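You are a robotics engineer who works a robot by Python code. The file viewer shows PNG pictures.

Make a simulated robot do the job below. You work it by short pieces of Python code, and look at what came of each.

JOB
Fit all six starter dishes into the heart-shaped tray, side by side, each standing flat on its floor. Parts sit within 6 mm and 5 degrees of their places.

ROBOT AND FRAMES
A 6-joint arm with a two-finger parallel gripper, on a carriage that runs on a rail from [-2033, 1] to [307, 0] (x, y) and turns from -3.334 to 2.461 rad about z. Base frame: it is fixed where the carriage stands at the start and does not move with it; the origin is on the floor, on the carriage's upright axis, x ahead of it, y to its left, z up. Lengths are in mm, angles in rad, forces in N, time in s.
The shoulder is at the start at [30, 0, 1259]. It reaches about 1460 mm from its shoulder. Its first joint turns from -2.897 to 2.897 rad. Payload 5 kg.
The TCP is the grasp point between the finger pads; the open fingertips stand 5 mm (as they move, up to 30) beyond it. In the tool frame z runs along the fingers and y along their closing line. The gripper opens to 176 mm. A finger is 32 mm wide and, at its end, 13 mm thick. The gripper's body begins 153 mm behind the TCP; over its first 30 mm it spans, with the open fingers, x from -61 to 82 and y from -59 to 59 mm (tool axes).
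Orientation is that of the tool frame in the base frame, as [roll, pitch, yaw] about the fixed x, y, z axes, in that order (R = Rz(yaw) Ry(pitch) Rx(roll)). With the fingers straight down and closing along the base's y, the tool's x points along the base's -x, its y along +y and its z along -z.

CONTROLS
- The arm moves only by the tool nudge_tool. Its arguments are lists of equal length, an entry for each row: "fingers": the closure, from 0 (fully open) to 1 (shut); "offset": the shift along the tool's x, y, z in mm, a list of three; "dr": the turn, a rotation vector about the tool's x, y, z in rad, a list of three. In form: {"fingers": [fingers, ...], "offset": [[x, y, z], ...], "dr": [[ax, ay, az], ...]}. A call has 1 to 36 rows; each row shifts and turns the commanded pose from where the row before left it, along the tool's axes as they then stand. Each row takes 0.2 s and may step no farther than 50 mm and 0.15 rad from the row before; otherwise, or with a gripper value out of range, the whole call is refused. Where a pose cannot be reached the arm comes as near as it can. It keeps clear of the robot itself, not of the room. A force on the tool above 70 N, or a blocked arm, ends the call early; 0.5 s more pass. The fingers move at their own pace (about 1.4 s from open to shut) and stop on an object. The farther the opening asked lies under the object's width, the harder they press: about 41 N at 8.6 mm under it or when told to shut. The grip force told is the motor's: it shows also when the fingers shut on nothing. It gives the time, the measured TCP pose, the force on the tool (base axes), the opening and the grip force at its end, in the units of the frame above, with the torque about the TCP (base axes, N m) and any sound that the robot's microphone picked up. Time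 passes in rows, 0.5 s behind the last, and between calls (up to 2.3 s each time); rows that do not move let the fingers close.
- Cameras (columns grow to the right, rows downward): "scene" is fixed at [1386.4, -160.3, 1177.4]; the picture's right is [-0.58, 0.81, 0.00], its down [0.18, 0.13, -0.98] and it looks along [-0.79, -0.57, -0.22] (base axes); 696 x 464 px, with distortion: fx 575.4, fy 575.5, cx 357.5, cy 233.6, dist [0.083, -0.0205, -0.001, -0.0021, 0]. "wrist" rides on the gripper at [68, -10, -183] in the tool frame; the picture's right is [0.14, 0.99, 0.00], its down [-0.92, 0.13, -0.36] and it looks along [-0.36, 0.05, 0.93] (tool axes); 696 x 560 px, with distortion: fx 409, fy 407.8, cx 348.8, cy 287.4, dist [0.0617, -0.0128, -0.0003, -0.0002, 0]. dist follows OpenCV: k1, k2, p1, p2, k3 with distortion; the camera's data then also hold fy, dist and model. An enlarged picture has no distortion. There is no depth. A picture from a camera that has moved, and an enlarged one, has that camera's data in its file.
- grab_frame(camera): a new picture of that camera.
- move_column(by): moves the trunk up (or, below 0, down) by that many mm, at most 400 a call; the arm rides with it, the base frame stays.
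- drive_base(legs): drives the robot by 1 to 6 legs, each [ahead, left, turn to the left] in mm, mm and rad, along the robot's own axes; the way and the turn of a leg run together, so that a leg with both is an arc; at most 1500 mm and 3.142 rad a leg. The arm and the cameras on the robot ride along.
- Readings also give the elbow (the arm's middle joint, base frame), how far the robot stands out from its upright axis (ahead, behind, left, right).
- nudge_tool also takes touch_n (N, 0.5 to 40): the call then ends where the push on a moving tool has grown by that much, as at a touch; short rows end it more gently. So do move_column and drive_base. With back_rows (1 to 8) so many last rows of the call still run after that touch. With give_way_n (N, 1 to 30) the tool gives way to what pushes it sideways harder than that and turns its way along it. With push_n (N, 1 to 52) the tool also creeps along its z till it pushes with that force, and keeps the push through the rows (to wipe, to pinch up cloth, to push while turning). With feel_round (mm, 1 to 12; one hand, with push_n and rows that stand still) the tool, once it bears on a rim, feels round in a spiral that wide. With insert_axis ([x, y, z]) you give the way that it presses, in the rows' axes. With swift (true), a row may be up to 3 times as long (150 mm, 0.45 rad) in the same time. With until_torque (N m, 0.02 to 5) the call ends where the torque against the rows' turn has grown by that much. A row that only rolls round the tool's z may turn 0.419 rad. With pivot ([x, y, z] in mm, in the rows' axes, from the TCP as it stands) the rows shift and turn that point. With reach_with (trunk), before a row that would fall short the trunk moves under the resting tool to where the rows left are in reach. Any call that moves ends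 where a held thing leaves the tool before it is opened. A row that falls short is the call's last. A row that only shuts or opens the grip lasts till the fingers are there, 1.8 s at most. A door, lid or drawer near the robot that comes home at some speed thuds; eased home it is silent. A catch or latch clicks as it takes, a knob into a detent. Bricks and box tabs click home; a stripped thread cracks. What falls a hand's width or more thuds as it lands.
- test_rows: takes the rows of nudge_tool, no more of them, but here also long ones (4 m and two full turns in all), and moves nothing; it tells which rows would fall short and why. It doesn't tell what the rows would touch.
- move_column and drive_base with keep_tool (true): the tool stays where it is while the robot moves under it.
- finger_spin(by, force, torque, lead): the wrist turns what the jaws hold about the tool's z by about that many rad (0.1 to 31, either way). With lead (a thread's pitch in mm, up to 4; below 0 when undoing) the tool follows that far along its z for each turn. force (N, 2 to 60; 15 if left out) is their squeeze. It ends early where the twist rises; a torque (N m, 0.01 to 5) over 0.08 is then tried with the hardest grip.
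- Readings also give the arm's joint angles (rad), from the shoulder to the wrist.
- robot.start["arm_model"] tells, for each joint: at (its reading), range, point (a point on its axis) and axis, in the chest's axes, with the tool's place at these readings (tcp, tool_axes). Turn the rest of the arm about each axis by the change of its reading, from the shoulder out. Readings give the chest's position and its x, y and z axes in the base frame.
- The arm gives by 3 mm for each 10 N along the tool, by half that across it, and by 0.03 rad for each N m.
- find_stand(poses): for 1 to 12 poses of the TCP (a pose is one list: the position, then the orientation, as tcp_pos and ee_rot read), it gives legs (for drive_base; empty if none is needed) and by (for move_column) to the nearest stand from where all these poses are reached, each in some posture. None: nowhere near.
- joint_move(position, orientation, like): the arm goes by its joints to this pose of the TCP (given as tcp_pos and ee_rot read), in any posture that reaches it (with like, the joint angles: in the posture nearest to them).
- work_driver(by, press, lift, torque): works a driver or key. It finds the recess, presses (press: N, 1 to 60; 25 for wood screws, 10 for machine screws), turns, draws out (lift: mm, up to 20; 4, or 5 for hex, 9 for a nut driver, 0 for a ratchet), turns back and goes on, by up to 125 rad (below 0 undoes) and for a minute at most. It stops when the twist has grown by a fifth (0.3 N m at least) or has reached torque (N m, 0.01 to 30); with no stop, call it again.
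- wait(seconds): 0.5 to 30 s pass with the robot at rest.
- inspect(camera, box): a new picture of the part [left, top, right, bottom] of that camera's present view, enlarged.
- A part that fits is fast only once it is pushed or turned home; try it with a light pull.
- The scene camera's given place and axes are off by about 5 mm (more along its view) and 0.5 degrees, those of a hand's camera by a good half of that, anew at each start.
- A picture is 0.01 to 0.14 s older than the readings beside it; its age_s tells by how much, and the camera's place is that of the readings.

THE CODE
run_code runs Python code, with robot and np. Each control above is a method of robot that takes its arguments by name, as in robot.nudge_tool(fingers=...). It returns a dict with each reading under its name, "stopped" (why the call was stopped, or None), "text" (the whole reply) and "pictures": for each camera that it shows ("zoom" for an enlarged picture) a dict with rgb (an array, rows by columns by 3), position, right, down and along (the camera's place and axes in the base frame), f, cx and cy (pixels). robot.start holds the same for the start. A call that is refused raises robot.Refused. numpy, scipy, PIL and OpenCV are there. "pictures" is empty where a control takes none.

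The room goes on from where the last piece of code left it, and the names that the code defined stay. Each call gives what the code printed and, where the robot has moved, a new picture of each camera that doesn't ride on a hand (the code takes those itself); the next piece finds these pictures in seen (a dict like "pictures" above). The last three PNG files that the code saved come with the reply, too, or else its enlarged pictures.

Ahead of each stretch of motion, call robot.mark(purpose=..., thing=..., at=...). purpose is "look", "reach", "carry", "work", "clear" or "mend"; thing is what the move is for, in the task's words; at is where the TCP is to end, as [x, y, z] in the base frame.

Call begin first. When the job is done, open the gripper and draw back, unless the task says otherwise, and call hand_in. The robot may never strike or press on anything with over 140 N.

Request:
begin()

```text
The code runs in /workdir/runs/start0.
time_s: 0.0
tcp_pos: [9.5, -654.1, 1093.8]
ee_rot: [-3.141, 0.0, -3.141]
ft_force: [0.3, -0.1, 0.3]
torque: [0.01, 0.0, -0.03]
opening: 176.2
gripper_force: 0.1
joint angles: [1.604, 0.524, 0.0, 2.051, 0.0, 0.567, -1.604]
elbow: [16.4, -361.9, 1798.9]
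trunk travel left (down, up): [-226.0, 124.0]
robot x, y, heading: [-0.1, -2.4, -0.003]
stands out: [537.0, 2263.0, 339.0, 774.0]
chest position: [-0.7, -0.7, 1258.3]
chest axes: [[1.0, 0.0, 0.0], [0.0, 1.0, 0.0], [0.0, 0.0, 1.0]]
at 0 s; pictures: scene
```

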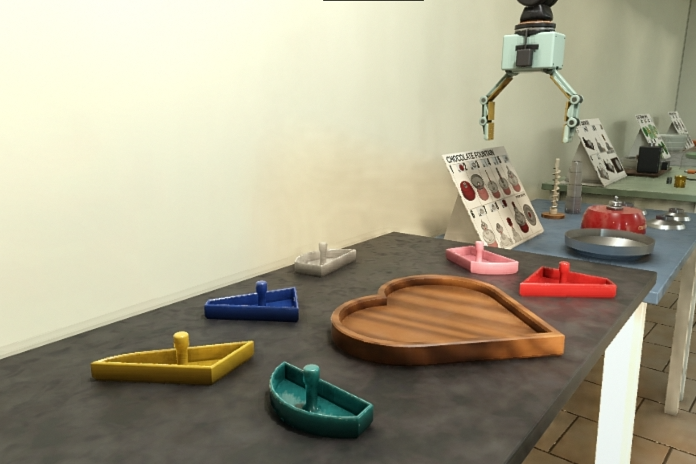

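```python
import pprint
s=robot.start
for k,v in s.items():
    if k!='pictures': print(k, v)
for k,p in s['pictures'].items():
    print(k,{a:b for a,b in p.items() if a!='rgb'})
w=robot.grab_frame(camera='wrist')
print(w['text'])
p=w['pictures']['wrist']
print({a:b for a,b in p.items() if a!='rgb'})
from PIL import Image
Image.fromarray(p['rgb']).save('w0.png')
z=robot.inspect(camera='scene',box=[60,200,660,460])
print(z['text'])
p=z['pictures']['zoom']
print({a:b for a,b in p.items() if a!='rgb'},p['rgb'].shape)
Image.fromarray(p['rgb']).save('z0.png')
```

```text
stopped None
text time_s: 0.0
tcp_pos: [9.5, -654.1, 1093.8]
ee_rot: [-3.141, 0.0, -3.141]
ft_force: [0.3, -0.1, 0.3]
torque: [0.01, 0.0, -0.03]
opening: 176.2
gripper_force: 0.1
joint angles: [1.604, 0.524, 0.0, 2.051, 0.0, 0.567, -1.604]
elbow: [16.4, -361.9, 1798.9]
trunk travel left (down, up): [-226.0, 124.0]
robot x, y, heading: [-0.1, -2.4, -0.003]
stands out: [537.0, 2263.0, 339.0, 774.0]
chest position: [-0.7, -0.7, 1258.3]
chest axes: [[1.0, 0.0, 0.0], [0.0, 1.0, 0.0], [0.0, 0.0, 1.0]]
time_s 0.0
tcp_pos [9.5, -654.1, 1093.8]
ee_rot [-3.141, 0.0, -3.141]
ft_force [0.3, -0.1, 0.3]
torque [0.01, 0.0, -0.03]
opening 176.2
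gripper_force 0.1
joint angles [1.604, 0.524, 0.0, 2.051, 0.0, 0.567, -1.604]
elbow [16.4, -361.9, 1798.9]
trunk travel left (down, up) [-226.0, 124.0]
robot x, y, heading [-0.1, -2.4, -0.003]
stands out [537.0, 2263.0, 339.0, 774.0]
chest position [-0.7, -0.7, 1258.3]
chest axes [[1.0, 0.0, 0.0], [0.0, 1.0, 0.0], [0.0, 0.0, 1.0]]
arm_model {'at': [1.60361, 0.52395, 0.0, 2.05006, -0.00017, 0.56758, -1.60343], 'range': [[-2.86234, 2.86234], [-1.46608, 2.05949], [0.0, 0.0], [0.03491, 2.56563], [-2.86234, 2.86234], [-2.00713, 2.00713], [-3.00197, 3.00197]], 'point': [[30.0, 0.0, -178.0], [30.0, 0.0, 0.0], [26.8, -97.4, 168.7], [18.1, -363.8, 540.0], [14.2, -482.6, 437.2], [8.6, -654.4, 167.5], [8.6, -654.4, 97.5]], 'axis': [[0.0, 0.0, -1.0], [0.9995, -0.0327, 0.0], [0.0, 0.0, 0.0], [0.9995, -0.0327, 0.0], [-0.0176, -0.5373, -0.8432], [0.9995, -0.0326, -0.0001], [-0.0001, -0.0001, -1.0]], 'slides': [False, False, False, False, False, False, False], 'tcp': [8.5, -654.5, -165.5], 'tool_axes': [[-1.0, 0.0, 0.0001], [0.0, 1.0, -0.0001], [-0.0001, -0.0001, -1.0]]}
scene {'position': array([1386.4, -160.3, 1177.4]), 'right': array([-0.5841,  0.8117,  0.    ]), 'down': array([ 0.1794,  0.1291, -0.9753]), 'along': array([-0.7916, -0.5696, -0.221 ]), 'f': 575.4, 'cx': 357.5, 'cy': 233.6, 'fy': 575.5, 'dist': array([ 0.083 , -0.0205, -0.001 , -0.0021,  0.    ]), 'model': 'radial', 'age_s': 0.101}
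wrist {'position': array([ -59.9, -663.5, 1275.6]), 'right': array([-1.362e-01,  9.907e-01,  3.000e-04]), 'down': array([0.9233, 0.1268, 0.3626]), 'along': array([ 0.3591,  0.0497, -0.932 ]), 'f': 409.0, 'cx': 348.8, 'cy': 287.4, 'fy': 407.8, 'dist': array([ 0.0617, -0.0128, -0.0003, -0.0002,  0.    ]), 'model': 'radial', 'age_s': 0.088}
taken
{'position': array([ -59.9, -663.5, 1275.6]), 'right': array([-1.362e-01,  9.907e-01,  3.000e-04]), 'down': array([0.9233, 0.1268, 0.3626]), 'along': array([ 0.3591,  0.0497, -0.932 ]), 'f': 409.0, 'cx': 348.8, 'cy': 287.4, 'fy': 407.8, 'dist': array([ 0.0617, -0.0128, -0.0003, -0.0002,  0.    ]), 'model': 'radial', 'age_s': 0.088}
1.18 times; it has an f, cx and cy of its own
{'position': array([1386.4, -160.3, 1177.4]), 'right': array([-0.5841,  0.8117,  0.    ]), 'down': array([ 0.1794,  0.1291, -0.9753]), 'along': array([-0.7916, -0.5696, -0.221 ]), 'f': 681.2, 'cx': 344.1, 'cy': 187.1, 'age_s': 0.101} (460, 696, 3)
at 0 s; pictures: w0.png, z0.png
```

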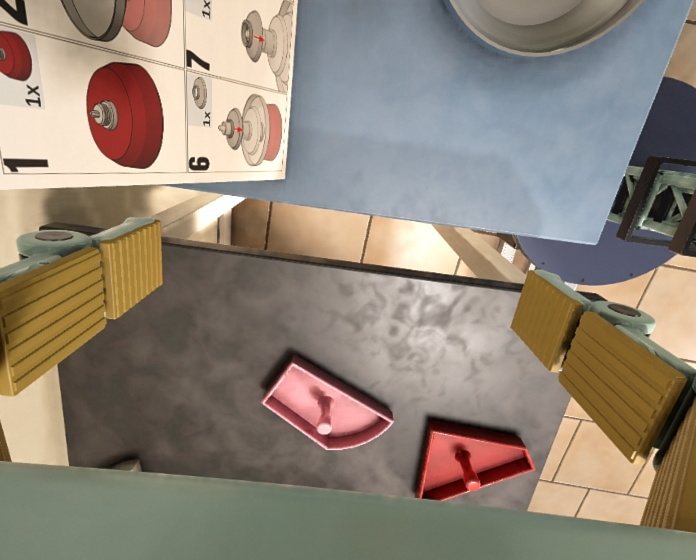

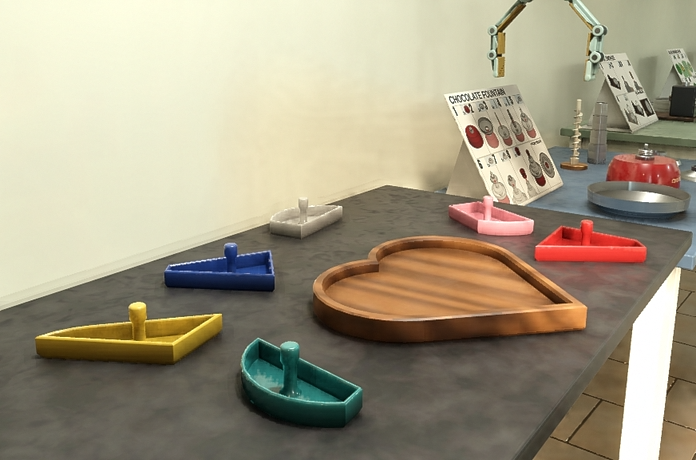

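```python
import cv2, pickle
Z={}
def zoom(name,cam,box):
    z=robot.inspect(camera=cam,box=box)
    p=z['pictures']['zoom']; Z[name]=p
    print(name,z['text'],p['rgb'].shape,p['f'],p['cx'],p['cy'])
    Image.fromarray(p['rgb']).save(name+'.png')
    return p
W0=w['pictures']['wrist']; S0=s['pictures']['scene']
zoom('s_pink','scene',[425,215,541,292])
zoom('s_red','scene',[510,235,626,312])
zoom('w0_pr','wrist',[250,330,550,520])
```

```text
s_pink 5.98 times; it has an f, cx and cy of its own (460, 696, 3) 3439.9 -398.9 110.8
s_red 6.00 times; it has an f, cx and cy of its own (460, 696, 3) 3454.2 -902.5 -8.7
w0_pr 2.34 times; it has an f, cx and cy of its own (562, 696, 3) 959.1 230.6 -37.1
at 0 s; pictures: s_pink.png, s_red.png, w0_pr.png
```

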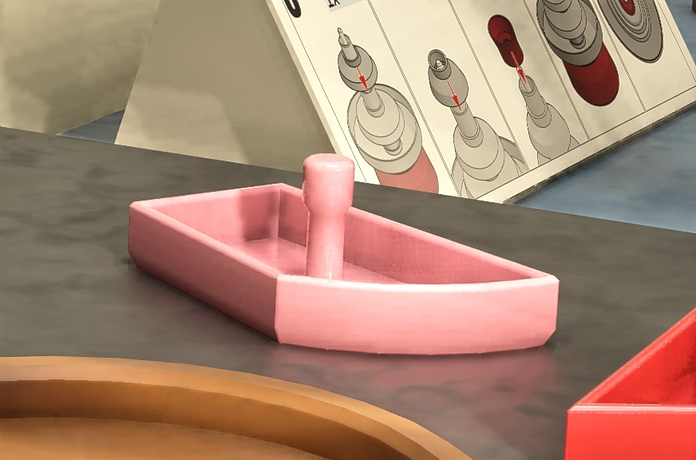

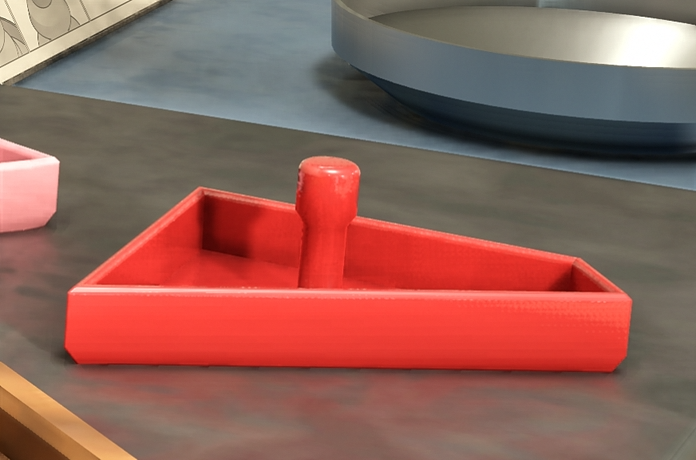

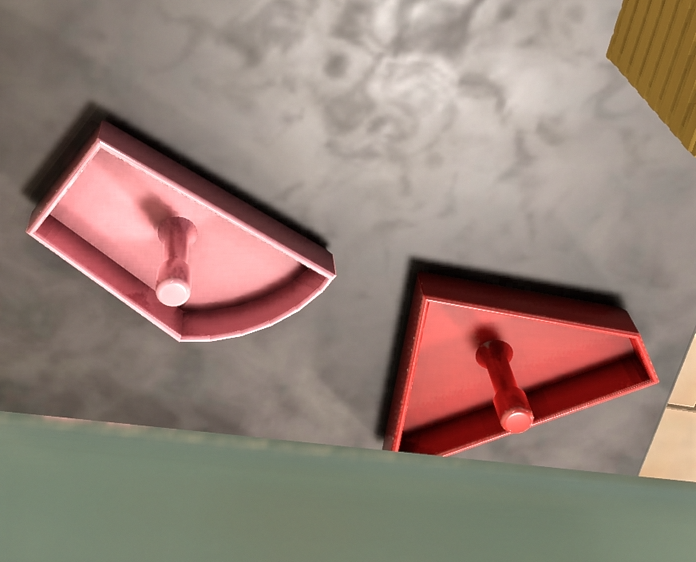

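```python
zoom('s_white','scene',[268,220,384,297])
zoom('s_blue','scene',[195,262,311,339])
zoom('s_teal','scene',[255,352,387,440])
```

```text
s_white 5.98 times; it has an f, cx and cy of its own (460, 696, 3) 3439.9 535.2 81.2
s_blue 5.98 times; it has an f, cx and cy of its own (460, 696, 3) 3443.4 968.6 -169.0
s_teal 5.30 times; it has an f, cx and cy of its own (460, 696, 3) 3047.1 539.2 -623.2
at 0 s; pictures: s_white.png, s_blue.png, s_teal.png
```

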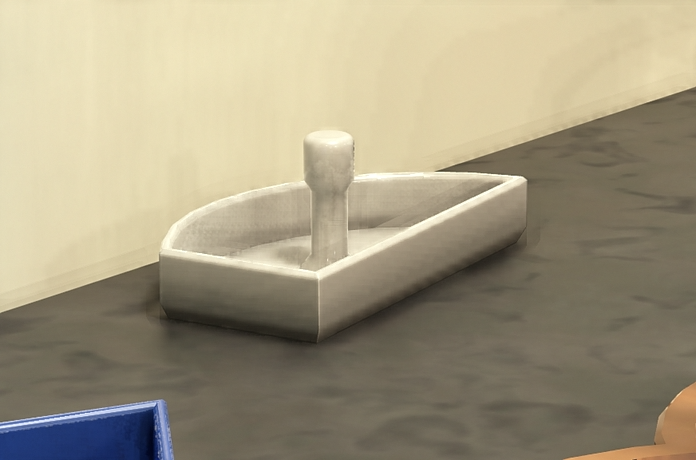

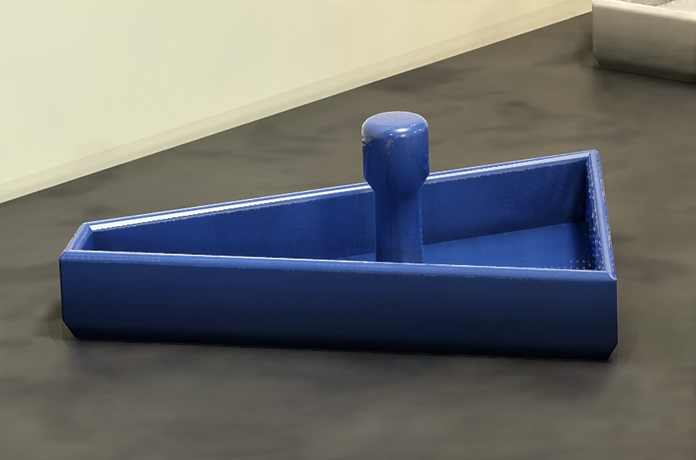

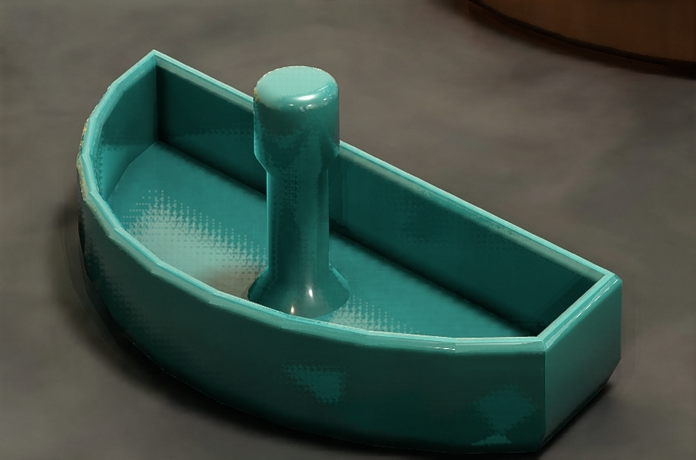

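```python
zoom('s_yellow','scene',[85,300,265,420])
zoom('s_tray','scene',[320,235,575,405])
```

```text
s_yellow 3.85 times; it has an f, cx and cy of its own (460, 696, 3) 2217.9 1038.6 -251.5
s_tray 2.72 times; it has an f, cx and cy of its own (460, 696, 3) 1567.6 105.3 -4.0
at 0 s; pictures: s_yellow.png, s_tray.png
```

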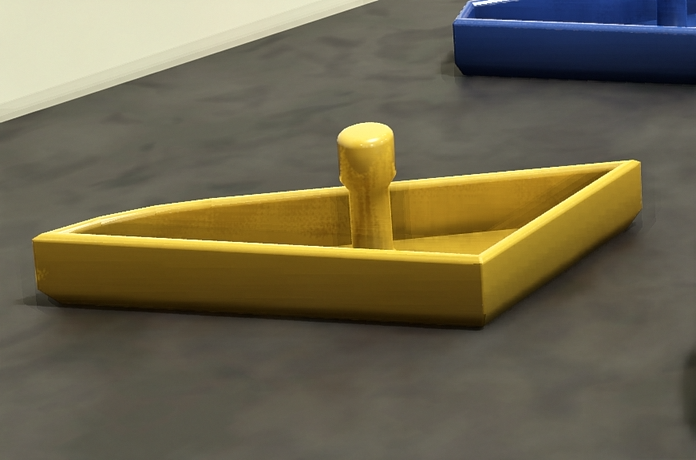

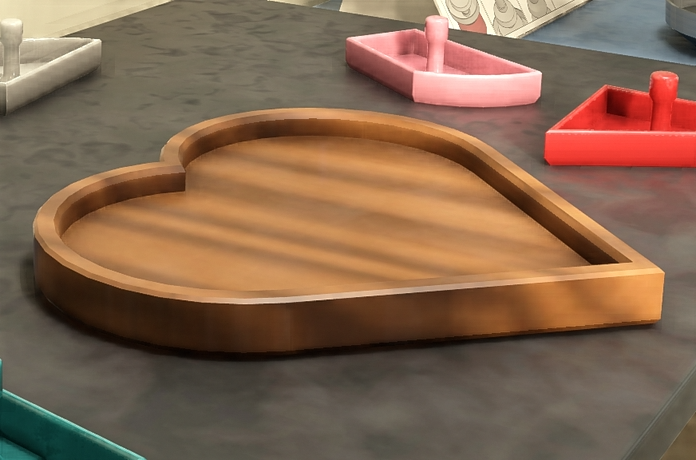

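```python
def ray(p,uv):
    uv=np.asarray(uv,float).reshape(-1,2)
    fx=p['f']; fy=p.get('fy',fx)
    if 'dist' in p and p['dist'] is not None:
        K=np.array([[fx,0,p['cx']],[0,fy,p['cy']],[0,0,1]])
        n=cv2.undistortPoints(uv.reshape(-1,1,2),K,np.array(p['dist'])).reshape(-1,2)
    else:
        n=np.c_[(uv[:,0]-p['cx'])/fx,(uv[:,1]-p['cy'])/fy]
    d=n[:,:1]*p['right']+n[:,1:]*p['down']+p['along']
    return d/np.linalg.norm(d,axis=1,keepdims=True)
def onz(p,uv,z):
    d=ray(p,uv); o=np.array(p['position'])
    t=(z-o[2])/d[:,2]
    return o+d*t[:,None]
def proj(p,X):
    X=np.asarray(X,float).reshape(-1,3)-p['position']
    M=np.linalg.inv(np.c_[p['right'],p['down'],p['along']])
    c=X@M.T
    x=c[:,0]/c[:,2]; y=c[:,1]/c[:,2]
    if 'dist' in p and p['dist'] is not None:
        k1,k2,p1,p2,k3=p['dist']; r2=x*x+y*y
        k=1+k1*r2+k2*r2**2+k3*r2**3
        x,y=x*k+2*p1*x*y+p2*(r2+2*x*x), y*k+p1*(r2+2*y*y)+2*p2*x*y
    return np.c_[p['cx']+p['f']*x,p['cy']+p.get('fy',p['f'])*y]
def tri(obs):
    A=np.zeros((3,3));b=np.zeros(3)
    for p,uv in obs:
        d=ray(p,uv)[0];P=np.eye(3)-np.outer(d,d);A+=P;b+=P@p['position']
    X=np.linalg.solve(A,b)
    e=[np.linalg.norm(np.cross(X-p['position'],ray(p,uv)[0])) for p,uv in obs]
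    return X,e
np.set_printoptions(precision=1,suppress=True,linewidth=160)
for n,a,b in [('s_pink',(131,204),(27,233)),('s_pink',(283,184),(100,139)),('s_pink',(559,279),(335,277)),('s_pink',(277,278),(180,340)),('s_pink',(329,160),(173,292)),
 ('s_red',(202,188),(425,296)),('s_red',(580,258),(638,334)),('s_red',(631,296),(658,381)),('s_red',(330,164),(517,420))]:
    print(n,*tri([(Z[n],a),(Z['w0_pr'],b)]))
```

```text
s_pink [ 263.8 -725.5  860.7] [np.float64(0.4420294993634169), np.float64(0.44202949936364566)]
s_pink [ 202.2 -692.8  860.6] [np.float64(0.44160284470521566), np.float64(0.4416028447052341)]
s_pink [ 270.  -560.3  860. ] [np.float64(1.6232304253540404), np.float64(1.6232304253542595)]
s_pink [ 324.1 -638.4  859.8] [np.float64(0.20026351513380605), np.float64(0.20026351513381185)]
s_pink [ 266.9 -646.8  889.3] [np.float64(0.6850879051740215), np.float64(0.685087905174093)]
s_red [ 276.  -509.6  859.9] [np.float64(2.0262858542751965), np.float64(2.0262858542750624)]
s_red [ 286.2 -388.2  859.6] [np.float64(1.9850942802516987), np.float64(1.9850942802517697)]
s_red [ 317.4 -366.8  859.2] [np.float64(2.3122475855199713), np.float64(2.3122475855199425)]
s_red [ 326.7 -454.6  888.5] [np.float64(1.7981208961153232), np.float64(1.7981208961152901)]
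at 0 s; pictures: none, as the robot has not moved
```

```python
def ortho(pics,z,x0,x1,y0,y1,sc):
    xs=np.arange(x0,x1,1/sc); ys=np.arange(y1,y0,-1/sc)
    X,Y=np.meshgrid(xs,ys)
    P=np.c_[X.ravel(),Y.ravel(),np.full(X.size,z)]
    out=np.zeros(X.shape+(3,),np.uint8)
    for p in pics:
        uv=proj(p,P).reshape(X.shape+(2,)).astype(np.float32)
        im=cv2.remap(p['rgb'],uv[...,0],uv[...,1],cv2.INTER_CUBIC)
        h,w_=p['rgb'].shape[:2]
        m=(uv[...,0]>=0)&(uv[...,0]<w_-1)&(uv[...,1]>=0)&(uv[...,1]<h-1)
        out[m]=im[m]
    return out
o=ortho([S0]+[Z[k] for k in ['s_tray','s_yellow','s_teal','s_blue','s_white','s_pink','s_red']],860,150,1050,-1000,-300,1.3)
Image.fromarray(o).save('o.png')
for n,uv in dict(s_pink=(329,160),s_red=(330,164),s_white=(329,137),s_blue=(395,121),s_teal=(296,84),s_yellow=(366,133)).items():
    print(n,onz(Z[n],uv,889))
# wall height
for n,a,b in [('s_pink',(277,278),(277,343)),('s_white',(319,274),(319,342)),('s_yellow',(482,258),(482,327)),('s_blue',(616,280),(610,360))]:
    X=onz(Z[n],a,860)[0]
    for z in range(828,842,2): print(n,z,proj(Z[n],[X[0],X[1],z]),b)
```

```text
s_pink [[ 266.1 -646.4  889. ]]
s_red [[ 326.9 -452.7  889. ]]
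s_white [[ 468.6 -910.7  889. ]]
s_blue [[ 740.2 -820.5  889. ]]
s_teal [[ 933. -550.  889.]]
s_yellow [[ 955.1 -746.9  889. ]]
s_pink 828 [[273.  367.2]] (277, 343)
s_pink 830 [[273.2 361.7]] (277, 343)
s_pink 832 [[273.5 356.1]] (277, 343)
s_pink 834 [[273.7 350.6]] (277, 343)
s_pink 836 [[274. 345.]] (277, 343)
s_pink 838 [[274.2 339.5]] (277, 343)
s_pink 840 [[274.5 333.9]] (277, 343)
s_white 828 [[320.3 365.5]] (319, 342)
s_white 830 [[320.2 359.8]] (319, 342)
s_white 832 [[320.2 354.1]] (319, 342)
s_white 834 [[320.1 348.4]] (319, 342)
s_white 836 [[320.  342.7]] (319, 342)
s_white 838 [[319.9 337. ]] (319, 342)
s_white 840 [[319.8 331.3]] (319, 342)
s_yellow 828 [[487.5 349.1]] (482, 327)
s_yellow 830 [[487.1 343.5]] (482, 327)
s_yellow 832 [[486.8 337.8]] (482, 327)
s_yellow 834 [[486.4 332.2]] (482, 327)
s_yellow 836 [[486.1 326.5]] (482, 327)
s_yellow 838 [[485.8 320.8]] (482, 327)
s_yellow 840 [[485.4 315.1]] (482, 327)
s_blue 828 [[618.7 393.5]] (610, 360)
s_blue 830 [[618.5 386.5]] (610, 360)
s_blue 832 [[618.4 379.4]] (610, 360)
s_blue 834 [[618.2 372.4]] (610, 360)
s_blue 836 [[618.  365.3]] (610, 360)
s_blue 838 [[617.9 358.2]] (610, 360)
s_blue 840 [[617.7 351.2]] (610, 360)
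at 0 s; pictures: o.png
```

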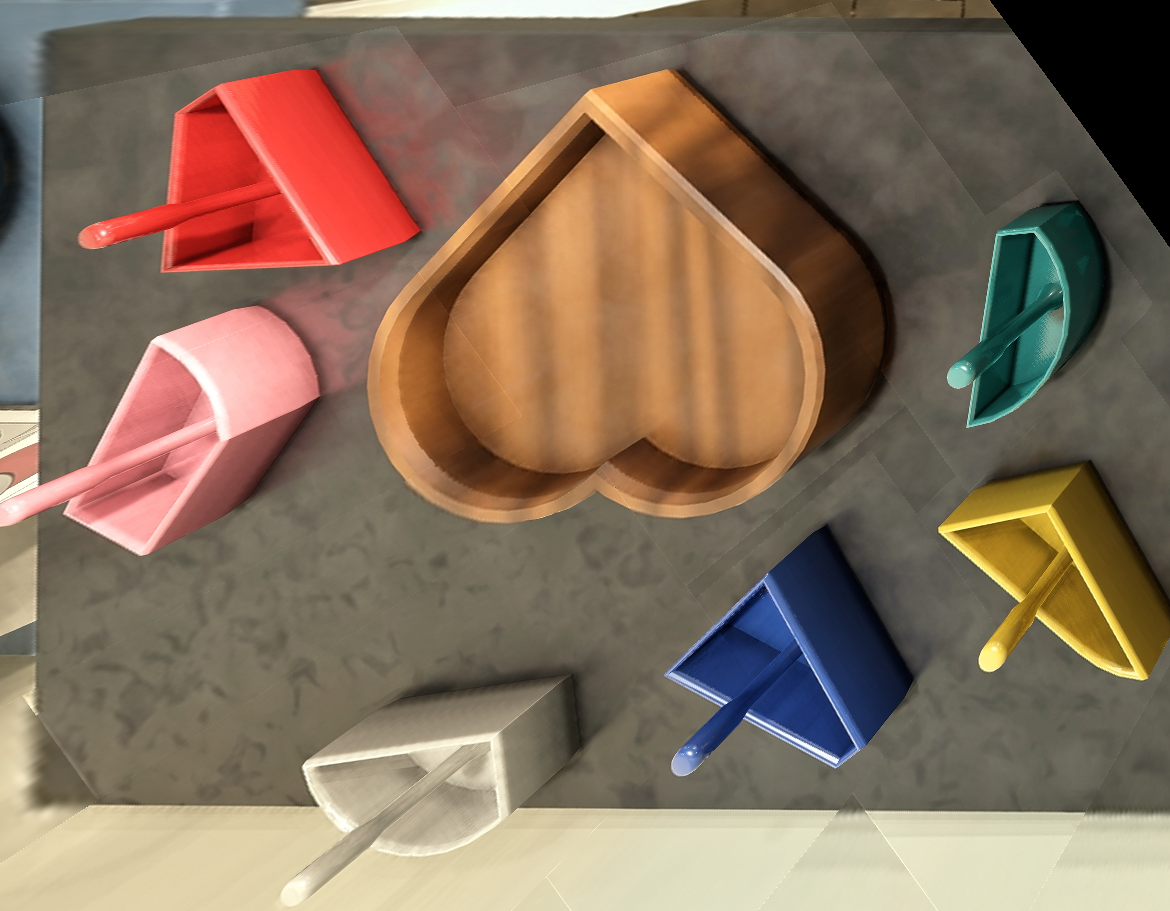

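```python
zoom('s_t1','scene',[470,290,586,367])
zoom('s_t2','scene',[322,272,438,349])
zoom('s_t3','scene',[400,262,516,339])
```

```text
s_t1 5.99 times; it has an f, cx and cy of its own (460, 696, 3) 3447.0 -664.7 -334.9
s_t2 5.99 times; it has an f, cx and cy of its own (460, 696, 3) 3447.0 213.3 -230.0
s_t3 5.98 times; it has an f, cx and cy of its own (460, 696, 3) 3443.4 -251.3 -169.5
at 0 s; pictures: s_t1.png, s_t2.png, s_t3.png
```

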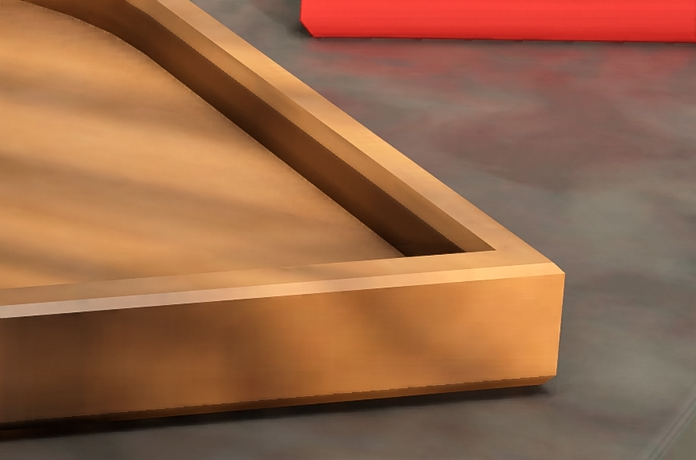

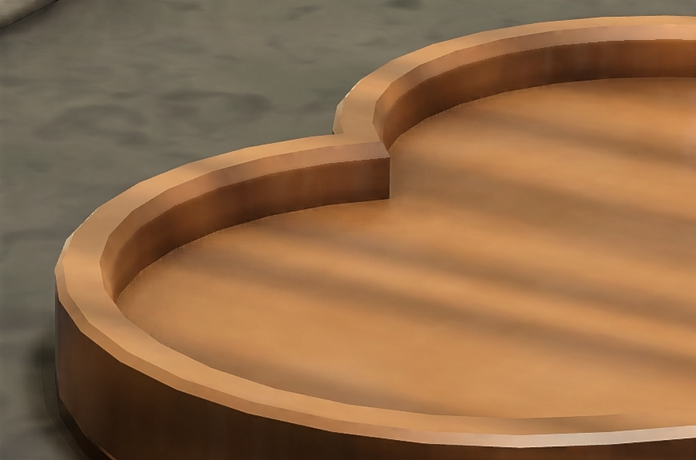

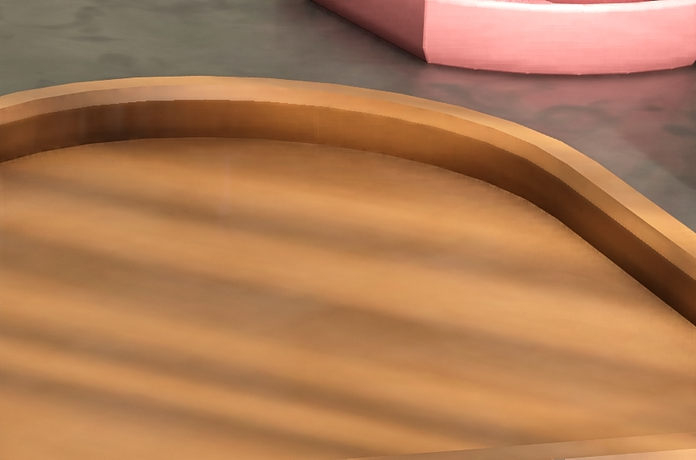

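```python
p=Z['s_t1']
X=onz(p,(556,376),838)[0]; print(X)
for z in range(858,870,2): print(z,proj(p,[X[0],X[1],z]))
p=Z['s_t2']
for zf in (842,844,846):
    X=onz(p,(389,198),zf)[0]; print(X)
    for z in range(854,864,2): print(z,proj(p,[X[0],X[1],z]))
px=dict(
 pink=('s_pink',[(130,204),(283,183),(560,278),(500,284),(420,286),(340,284),(277,278)]),
 red=('s_red',[(202,187),(581,257),(632,297),(67,291)]),
 white=('s_white',[(319,274),(527,178),(480,173),(400,172),(320,180),(240,194),(190,212),(168,230),(159,251)]),
 blue=('s_blue',[(59,256),(84,223),(597,150),(617,280)]),
 teal=('s_teal',[(153,50),(622,277),(546,346),(440,349),(350,342),(270,324),(190,294),(130,256),(90,205),(78,165),(86,125),(112,85)]),
 yellow=('s_yellow',[(33,239),(482,259),(640,161),(520,168),(400,181),(280,192),(160,205),(90,218)]))
R0={}
for k,(n,pts) in px.items():
    R0[k]=onz(Z[n],pts,859.5)[:,:2]
    Q=R0[k]; e=np.roll(Q,-1,0)-Q
    print(k,'area',cv2.contourArea(Q.astype(np.float32)))
    print(np.c_[Q,np.linalg.norm(e,axis=1),np.degrees(np.arctan2(e[:,1],e[:,0]))])
o=ortho([S0]+[Z[k] for k in ['s_tray','s_t1','s_t2','s_t3']],864,400,850,-750,-330,2)
Image.fromarray(o).save('o.png')
```

```text
[ 613.4 -365.7  838. ]
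858 [[562.7 295.8]]
860 [[563.4 287.8]]
862 [[564.1 279.7]]
864 [[564.8 271.6]]
866 [[565.5 263.5]]
868 [[566.2 255.4]]
[ 603.  -662.5  842. ]
854 [[389.5 157.9]]
856 [[389.6 151.2]]
858 [[389.6 144.5]]
860 [[389.7 137.8]]
862 [[389.8 131.1]]
[ 607.6 -659.5  844. ]
854 [[389.4 164.4]]
856 [[389.5 157.7]]
858 [[389.6 150.9]]
860 [[389.6 144.2]]
862 [[389.7 137.4]]
[ 612.3 -656.5  846. ]
854 [[389.3 171. ]]
856 [[389.4 164.2]]
858 [[389.5 157.4]]
860 [[389.6 150.6]]
862 [[389.6 143.8]]
pink area 11087.913253329229
[[ 260.2 -727.3   71.3  152.9]
 [ 196.8 -694.8  152.1   62.8]
 [ 266.3 -559.5   23.9  -35.6]
 [ 285.7 -573.4   28.1  -49.1]
 [ 304.1 -594.6   26.9  -59.7]
 [ 317.7 -617.8   21.5  -75.1]
 [ 323.2 -638.6  108.8 -125.4]]
red area 11676.225103060715
[[ 272.2 -508.7  122.1   85.6]
 [ 281.7 -387.    40.5   33.4]
 [ 315.5 -364.7  167.7  -56.3]
 [ 408.7 -504.2  136.5 -178.1]]
white area 10142.696347031742
[[ 527.4 -867.7  147.  -172.5]
 [ 381.7 -887.    19.1  -77.4]
 [ 385.9 -905.6   30.   -57.2]
 [ 402.2 -930.9   31.6  -31.9]
 [ 429.  -947.6   34.7  -18. ]
 [ 462.  -958.3   30.     4. ]
 [ 491.9 -956.2   25.1   23.5]
 [ 514.9 -946.2   27.4   35.2]
 [ 537.3 -930.4   63.5   98.9]]
blue area 10122.250181267038
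[[ 813.5 -875.6   26.9 -144.3]
 [ 791.7 -891.2  150.6  151.4]
 [ 659.5 -819.1  112.    44.4]
 [ 739.4 -740.7  153.9  -61.2]]
teal area 8083.877877519466
[[ 892.6 -629.3  152.6   81.5]
 [ 915.3 -478.4   30.9    5.3]
 [ 946.  -475.5   20.8  -51.2]
 [ 959.1 -491.7   18.   -62.5]
 [ 967.4 -507.7   17.7  -76.7]
 [ 971.4 -524.9   20.8  -88.2]
 [ 972.1 -545.7   20.9 -101.5]
 [ 967.9 -566.1   24.6 -116.6]
 [ 956.9 -588.1   18.9 -128.1]
 [ 945.2 -603.    19.2 -141.2]
 [ 930.3 -615.    20.5 -153. ]
 [ 912.  -624.3   20.  -165.5]]
yellow area 8057.130262019113
[[1031.8 -822.1  151.7  120.2]
 [ 955.6 -690.9   86.7 -169.6]
 [ 870.3 -706.6   41.8  -45.8]
 [ 899.4 -736.5   40.8  -38.4]
 [ 931.5 -761.9   39.8  -40.9]
 [ 961.6 -788.    38.7  -38.3]
 [ 992.  -812.    22.1  -26.3]
 [1011.7 -821.8   20.1   -0.9]]
at 0 s; pictures: o.png
```

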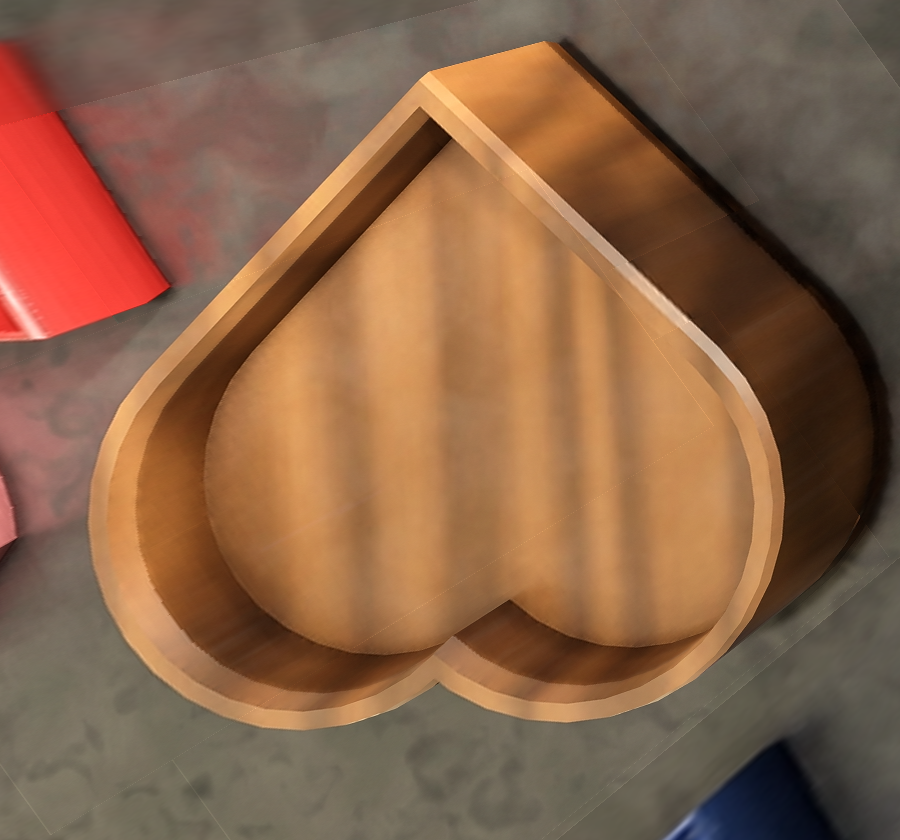

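```python
zoom('w0_wall','wrist',[0,130,300,500])
zoom('s_knob','scene',[285,358,345,420])
K0=dict(pink=(266.5,-646.6),red=(326.8,-453.5),white=(468.6,-910.7),blue=(740.2,-820.5),teal=(933,-550),yellow=(955.1,-746.9))
poses=[[x,y,z,np.pi,0,np.pi] for (x,y) in K0.values() for z in (897,980)]
r=robot.find_stand(poses=poses); print(r)
print(onz(W0,[(58,380),(68,460),(165,240),(520,288)],836))
print(onz(S0,[(0,358),(200,295),(393,232),(657,272),(640,302),(520,463)],836))
zoom('s_grip','scene',[450,0,630,150])
```

```text
w0_wall 1.53 times; it has an f, cx and cy of its own (562, 696, 3) 627.4 534.6 239.7
s_knob 7.51 times; it has an f, cx and cy of its own (460, 696, 3) 4320.0 664.5 -929.2
{'stopped': None, 'text': 'legs: [[303.0, -0.2, 0.0]]\nby: 0.0', 'legs': [[303.0, -0.2, 0.0]], 'by': 0.0, 'pictures': {}}
[[ 279.1 -976.5  836. ]
 [ 404.7 -975.8  836. ]
 [  81.7 -846.1  836. ]
 [  83.6 -446.1  836. ]]
[[1063.2 -986.8  836. ]
 [ 740.  -977.4  836. ]
 [  91.2 -973.4  836. ]
 [  95.  -334.8  836. ]
 [ 314.1 -325.5  836. ]
 [ 886.7 -325.9  836. ]]
s_grip 3.11 times; it has an f, cx and cy of its own (460, 696, 3) 1787.7 -210.8 714.7
at 0 s; pictures: scene, w0_wall.png, s_knob.png, s_grip.png
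```

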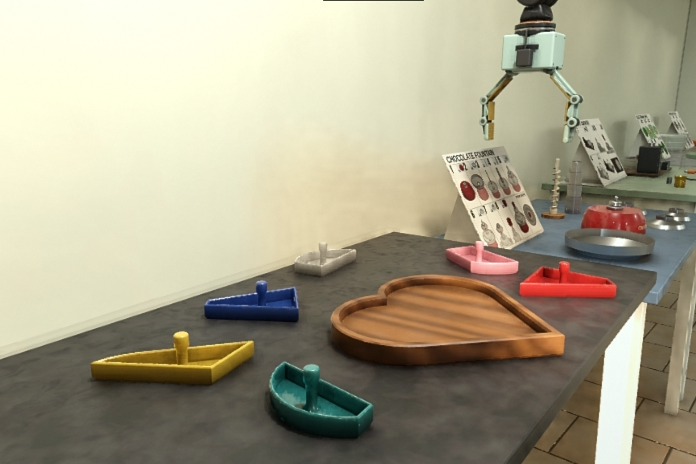

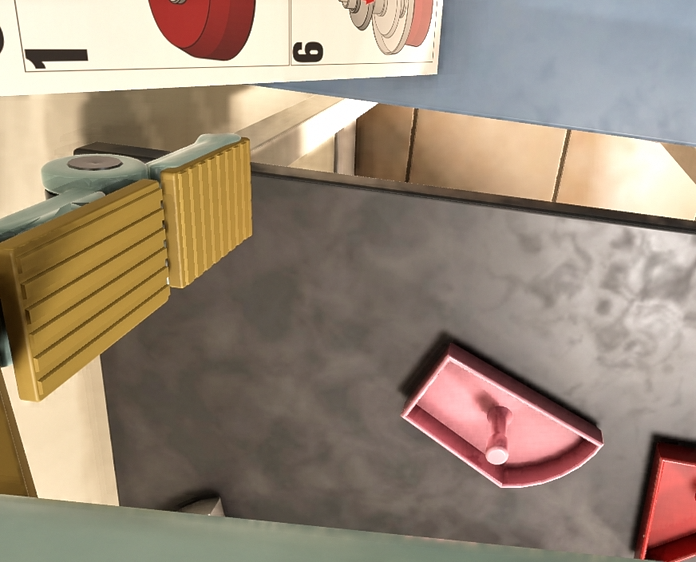

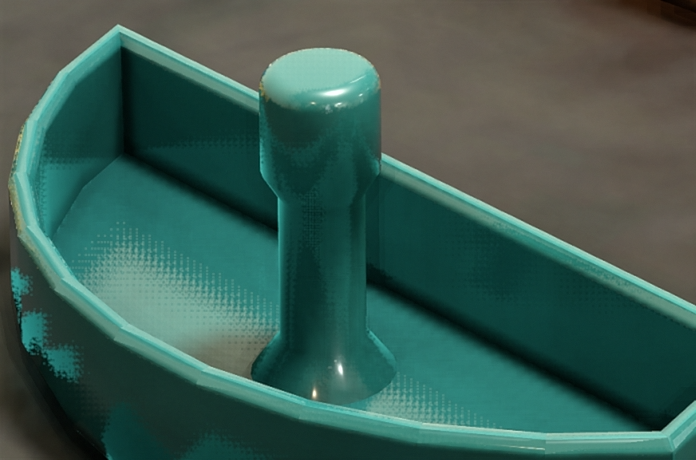

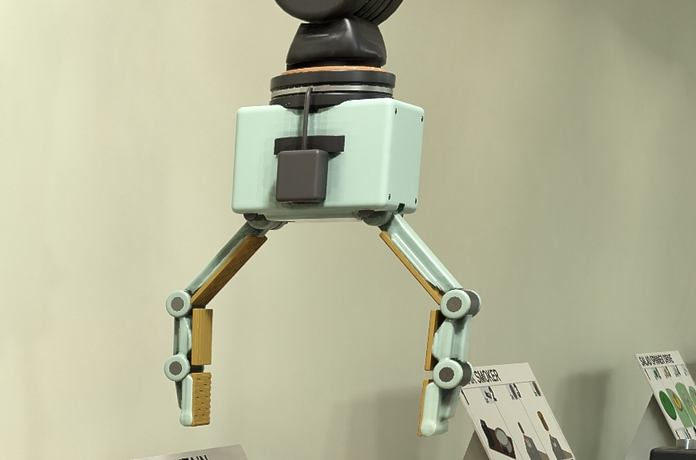

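```python
p=zoom('w0_floor','wrist',[150,170,310,270])
print(onz(Z['w0_wall'],[(357,120),(355,170),(338,130),(335,165)],0))
print(onz(Z['w0_wall'],[(338,130),(335,165)],80))
p=zoom('s_wall','scene',[580,60,696,200])
```

```text
w0_floor 4.42 times; it has an f, cx and cy of its own (562, 696, 3) 1807.7 866.5 577.6
[[  222.3  -988.3     0. ]
 [  327.8  -988.8     0. ]
 [  248.1 -1026.      0. ]
 [  322.7 -1030.5     0. ]]
[[  228.8 -1003.3    80. ]
 [  298.7 -1007.5    80. ]]
s_wall 3.33 times; it has an f, cx and cy of its own (460, 696, 3) 1918.3 -466.1 568.4
at 0 s; pictures: w0_floor.png, s_wall.png
```

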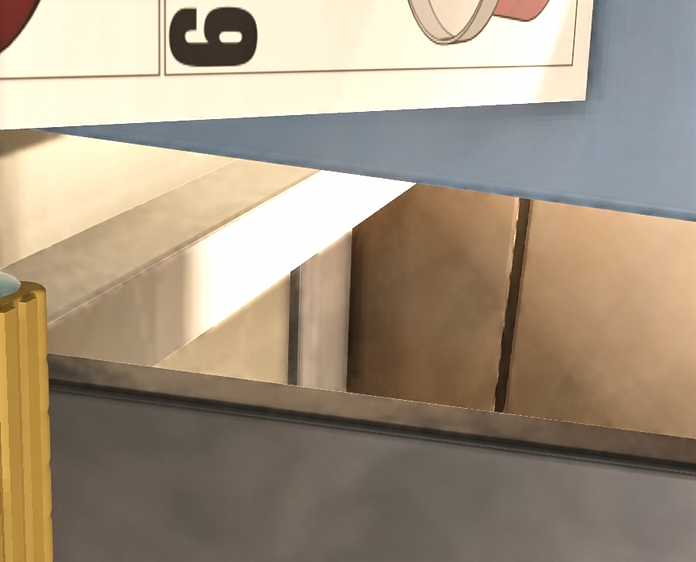

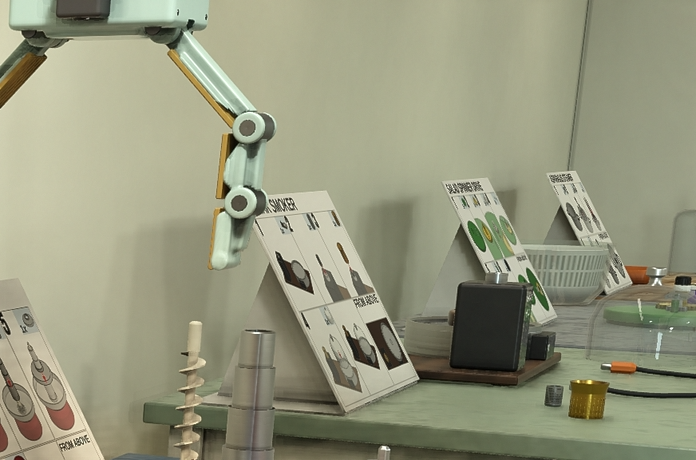

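```python
from scipy.spatial.transform import Rotation as Rot
LOG=[]; V={}
def st(r):
    global cur
    cur=r; LOG.append({k:v for k,v in r.items() if k!='pictures'})
    print('t',r.get('time_s'),'stopped',r['stopped'],'pos',r['tcp_pos'],'rot',r['ee_rot'],'F',r['ft_force'],'T',r['torque'],'open',r['opening'],r['gripper_force'],'q',r['joint angles'])
    for k in r:
        if 'sound' in k or 'hear' in k: print(k,r[k])
    return r
def view(name,save=True):
    p=robot.grab_frame(camera='wrist')['pictures']['wrist']
    V[name]=dict(full=p,tcp=np.array(cur['tcp_pos']),rot=np.array(cur['ee_rot']),zooms=[])
    if save: Image.fromarray(p['rgb']).save(name+'.png')
    return p
def tiles(name,nx=4,ny=4):
    W,H=696,560; w_=W/nx*1.12; h_=H/ny*1.12
    for j in range(ny):
        for i in range(nx):
            l=(W-w_)*i/(nx-1); t=(H-h_)*j/(ny-1)
            V[name]['zooms'].append(robot.inspect(camera='wrist',box=[int(l),int(t),int(l+w_),int(t+h_)])['pictures']['zoom'])
cur=s
view('v0',False); tiles('v0')
robot.mark(purpose='reach',thing='yellow starter dish',at=[955,-747,897])
r=st(robot.drive_base(legs=[[300,0,0]])); print(r['text'])
view('v1'); tiles('v1')
```

```text
t 2.3 stopped None pos [305.2, -655.2, 1093.5] rot [-3.141, -0.002, 3.141] F [-0.4, -0.1, 0.6] T [-0.01, 0.04, 0.02] open 176.2 0.2 q [1.604, 0.524, 0.0, 2.051, -0.002, 0.567, -1.602]
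time_s: 2.3
tcp_pos: [305.2, -655.2, 1093.5]
ee_rot: [-3.141, -0.002, 3.141]
ft_force: [-0.4, -0.1, 0.6]
torque: [-0.01, 0.04, 0.02]
opening: 176.2
gripper_force: 0.2
joint angles: [1.604, 0.524, 0.0, 2.051, -0.002, 0.567, -1.602]
elbow: [312.7, -366.4, 1799.0]
trunk travel left (down, up): [-226.0, 124.0]
robot x, y, heading: [296.3, 2.0, -0.007]
stands out: [247.0, 2562.0, 339.0, 774.0]
chest position: [298.6, -0.5, 1259.1]
chest axes: [[1.0, -0.0015, -0.0001], [0.0015, 1.0, 0.0], [0.0001, 0.0, 1.0]]
at 2 s; pictures: scene, v1.png
```

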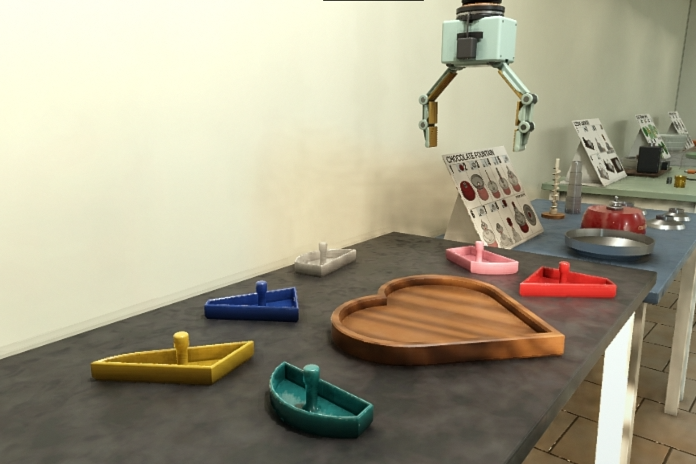

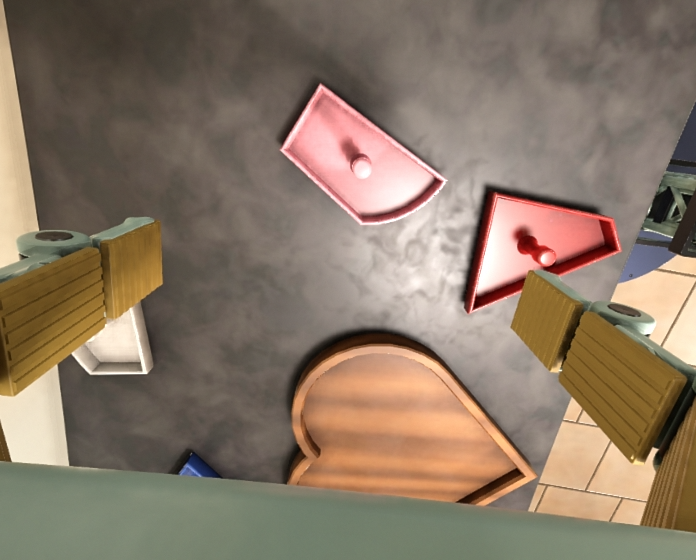

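```python
from scipy.interpolate import PchipInterpolator
def Rpsi(psi): return Rot.from_euler('xyz',[np.pi,0,np.pi+np.radians(psi)]).as_matrix()
def Rcur(): return Rot.from_euler('xyz',cur['ee_rot']).as_matrix()
CMD=dict(p=np.array(cur['tcp_pos'],float),R=Rpsi(0.0),psi=0.0,c=0.0)
def clos(mm): return float(np.clip(1-mm/176.2,0,1))
def rows_from(P,PSI,C,tilt=None):
    p=CMD['p'].copy(); R=CMD['R'].copy(); off=[];dr=[]
    for q,ps in zip(P,PSI):
        Rn=Rpsi(ps)
        off.append((R.T@(q-p)).tolist()); dr.append(Rot.from_matrix(R.T@Rn).as_rotvec().tolist())
        p=np.array(q,float);R=Rn
    return dict(fingers=[float(c) for c in C],offset=off,dr=dr)
def plan(way,psi=None,c=None,step=42,turn=(0,1),cw=(0,1),rad=35,n=None):
    # polyline with rounded corners, eased at both ends
    pts=[CMD['p']]+[np.array(q,float) for q in way]
    dense=[pts[0]]
    for i in range(1,len(pts)-1):
        a,b,d=pts[i-1],pts[i],pts[i+1]
        ra=min(rad,np.linalg.norm(a-b)/2); rb=min(rad,np.linalg.norm(d-b)/2)
        A=b+(a-b)/np.linalg.norm(a-b)*ra; B=b+(d-b)/np.linalg.norm(d-b)*rb
        for t in np.linspace(0,1,12): dense.append((1-t)**2*A+2*t*(1-t)*b+t*t*B)
    dense.append(pts[-1]); dense=np.array(dense)
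    sl=np.r_[0,np.cumsum(np.linalg.norm(np.diff(dense,axis=0),axis=1)+1e-9)]
    psi=CMD['psi'] if psi is None else psi; c=CMD['c'] if c is None else c
    N=n or 2
    while True:
        v=np.minimum(np.minimum(np.arange(N)+.7,N-np.arange(N)-.4)/2.2,1); u=np.cumsum(v)/v.sum()
        P=np.c_[[np.interp(u*sl[-1],sl,dense[:,k]) for k in range(3)]].T
        PS=CMD['psi']+(psi-CMD['psi'])*np.clip((u-turn[0])/(turn[1]-turn[0]),0,1)
        ok=np.max(np.linalg.norm(np.diff(np.r_[[CMD['p']],P],axis=0),axis=1))<=step and np.max(np.abs(np.diff(np.r_[CMD['psi'],PS])))<=8.4
        if ok: break
        N+=1
    C=CMD['c']+(c-CMD['c'])*np.clip((u-cw[0])/(cw[1]-cw[0]),0,1)
    return P,PS,C
def run(P,PS,C,test=True,**kw):
    rows=rows_from(P,PS,C)
    if test:
        t=robot.test_rows(**rows)['text']; print('test:',t[:200])
        if 'short' in t and 'no row' not in t.lower() and 'none' not in t.lower(): return None
    r=st(robot.nudge_tool(**rows,**kw))
    if r['stopped'] is None:
        CMD.update(p=np.array(P[-1],float),R=Rpsi(PS[-1]),psi=float(PS[-1]),c=float(C[-1]))
    else: print(r['text'])
    print(len(P),'rows; cmd',CMD['p'],CMD['psi'],'meas-cmd',np.array(r['tcp_pos'])-CMD['p'])
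    return r
P,PS,C=plan([[640,-635,1055]])
print(P); print(robot.test_rows(**rows_from(P,PS,C)))
P2=np.array([[955,-747,897],[327,-453,897],[327,-453,980],[468,-911,897]],float)
print(robot.test_rows(**rows_from(P2,[0,0,0,-90],[0,0,0,0])))
```

```text
[[ 318.4 -654.4 1092. ]
 [ 350.3 -652.5 1088.3]
 [ 391.7 -650.  1083.6]
 [ 433.1 -647.5 1078.8]
 [ 474.5 -645.  1074. ]
 [ 515.9 -642.5 1069.3]
 [ 557.2 -640.  1064.5]
 [ 598.6 -637.5 1059.8]
 [ 628.7 -635.7 1056.3]
 [ 640.  -635.  1055. ]]
{'stopped': None, 'text': 'every row is in reach', 'every row is in reach': '', 'pictures': {}}
{'stopped': None, 'text': 'every row is in reach', 'every row is in reach': '', 'pictures': {}}
at 2 s; pictures: scene
```

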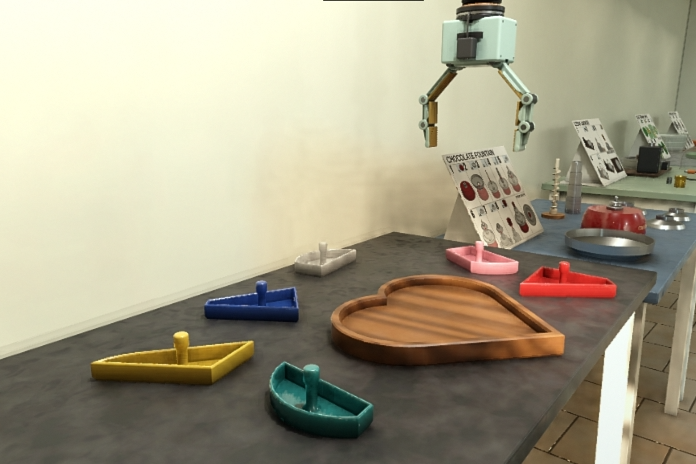

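```python
def run(P,PS,C,test=True,**kw):
    rows=rows_from(P,PS,C)
    if test:
        t=robot.test_rows(**rows)['text']
        if 'every row is in reach' not in t: print('NOT RUN',t); return None
    r=st(robot.nudge_tool(**rows,**kw))
    if r['stopped'] is None:
        CMD.update(p=np.array(P[-1],float),R=Rpsi(PS[-1]),psi=float(PS[-1]),c=float(C[-1]))
    else: print(r['text'])
    print(len(P),'rows; cmd',CMD['p'],CMD['psi'],'meas-cmd',np.array(r['tcp_pos'])-CMD['p'])
    return r
robot.mark(purpose='reach',thing='yellow starter dish',at=[955,-747,897])
r=run(P,PS,C)
view('v2'); tiles('v2')
```

```text
t 4.8 stopped None pos [642.3, -635.8, 1055.4] rot [3.141, -0.003, 3.139] F [-0.6, 0.2, 0.6] T [-0.05, -0.02, 0.01] open 176.2 0.1 q [1.11, 0.625, 0.0, 1.946, -0.007, 0.572, -1.105]
10 rows; cmd [ 640. -635. 1055.] 0.0 meas-cmd [ 2.3 -0.8  0.4]
at 5 s; pictures: scene, v2.png
```

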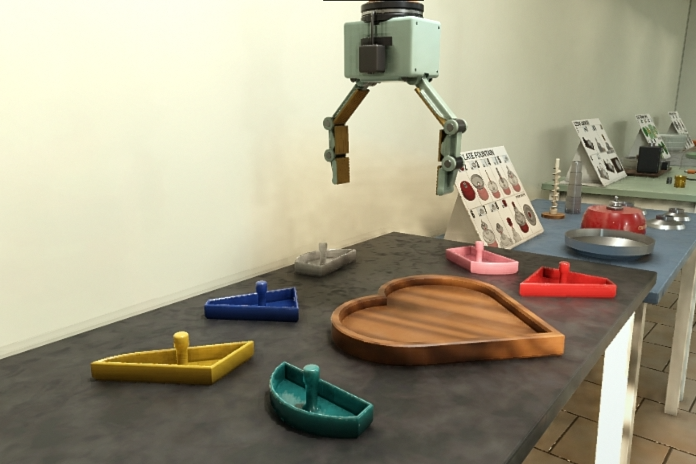

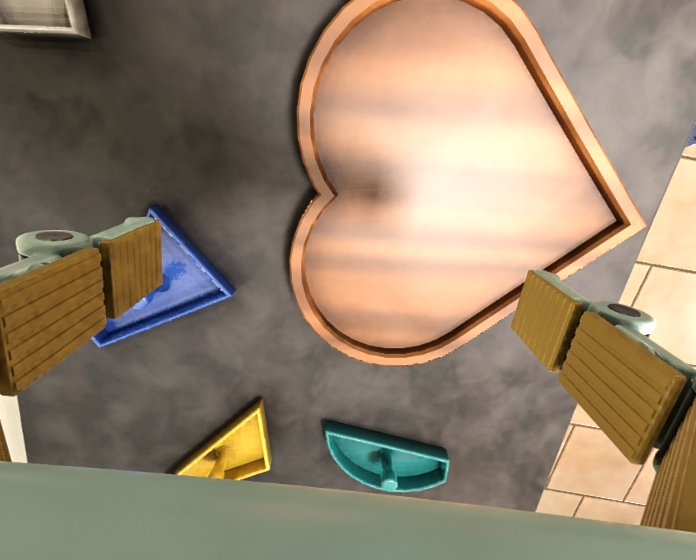

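```python
def vo(name,z,x0,x1,y0,y1,sc):
    v=V[name]; return ortho([v['full']]+v['zooms'],z,x0,x1,y0,y1,sc)
Image.fromarray(vo('v2',850,430,810,-720,-340,3)).save('o1.png')
Image.fromarray(vo('v1',860,170,440,-750,-340,3)).save('o2.png')
for n in V:
    p=V[n]['full']; R=Rot.from_euler('xyz',V[n]['rot']).as_matrix()
    np.set_printoptions(precision=4)
    print(n,R.T@(p['position']-V[n]['tcp']),R.T@p['right'],R.T@p['along'], V[n]['zooms'][0]['position']-p['position'])
np.set_printoptions(precision=1)
```

```text
v0 [  69.4056   -9.4666 -181.7944] [ 0.1356  0.9908 -0.0009] [-0.3591  0.05    0.932 ] [0. 0. 0.]
v1 [  68.0613   -7.4484 -182.7599] [0.1366 0.9907 0.0017] [-0.3612  0.0482  0.9313] [0. 0. 0.]
v2 [  67.8265   -9.5656 -183.703 ] [0.1393 0.9902 0.0005] [-0.3595  0.0501  0.9319] [0. 0. 0.]
at 5 s; pictures: o1.png, o2.png
```

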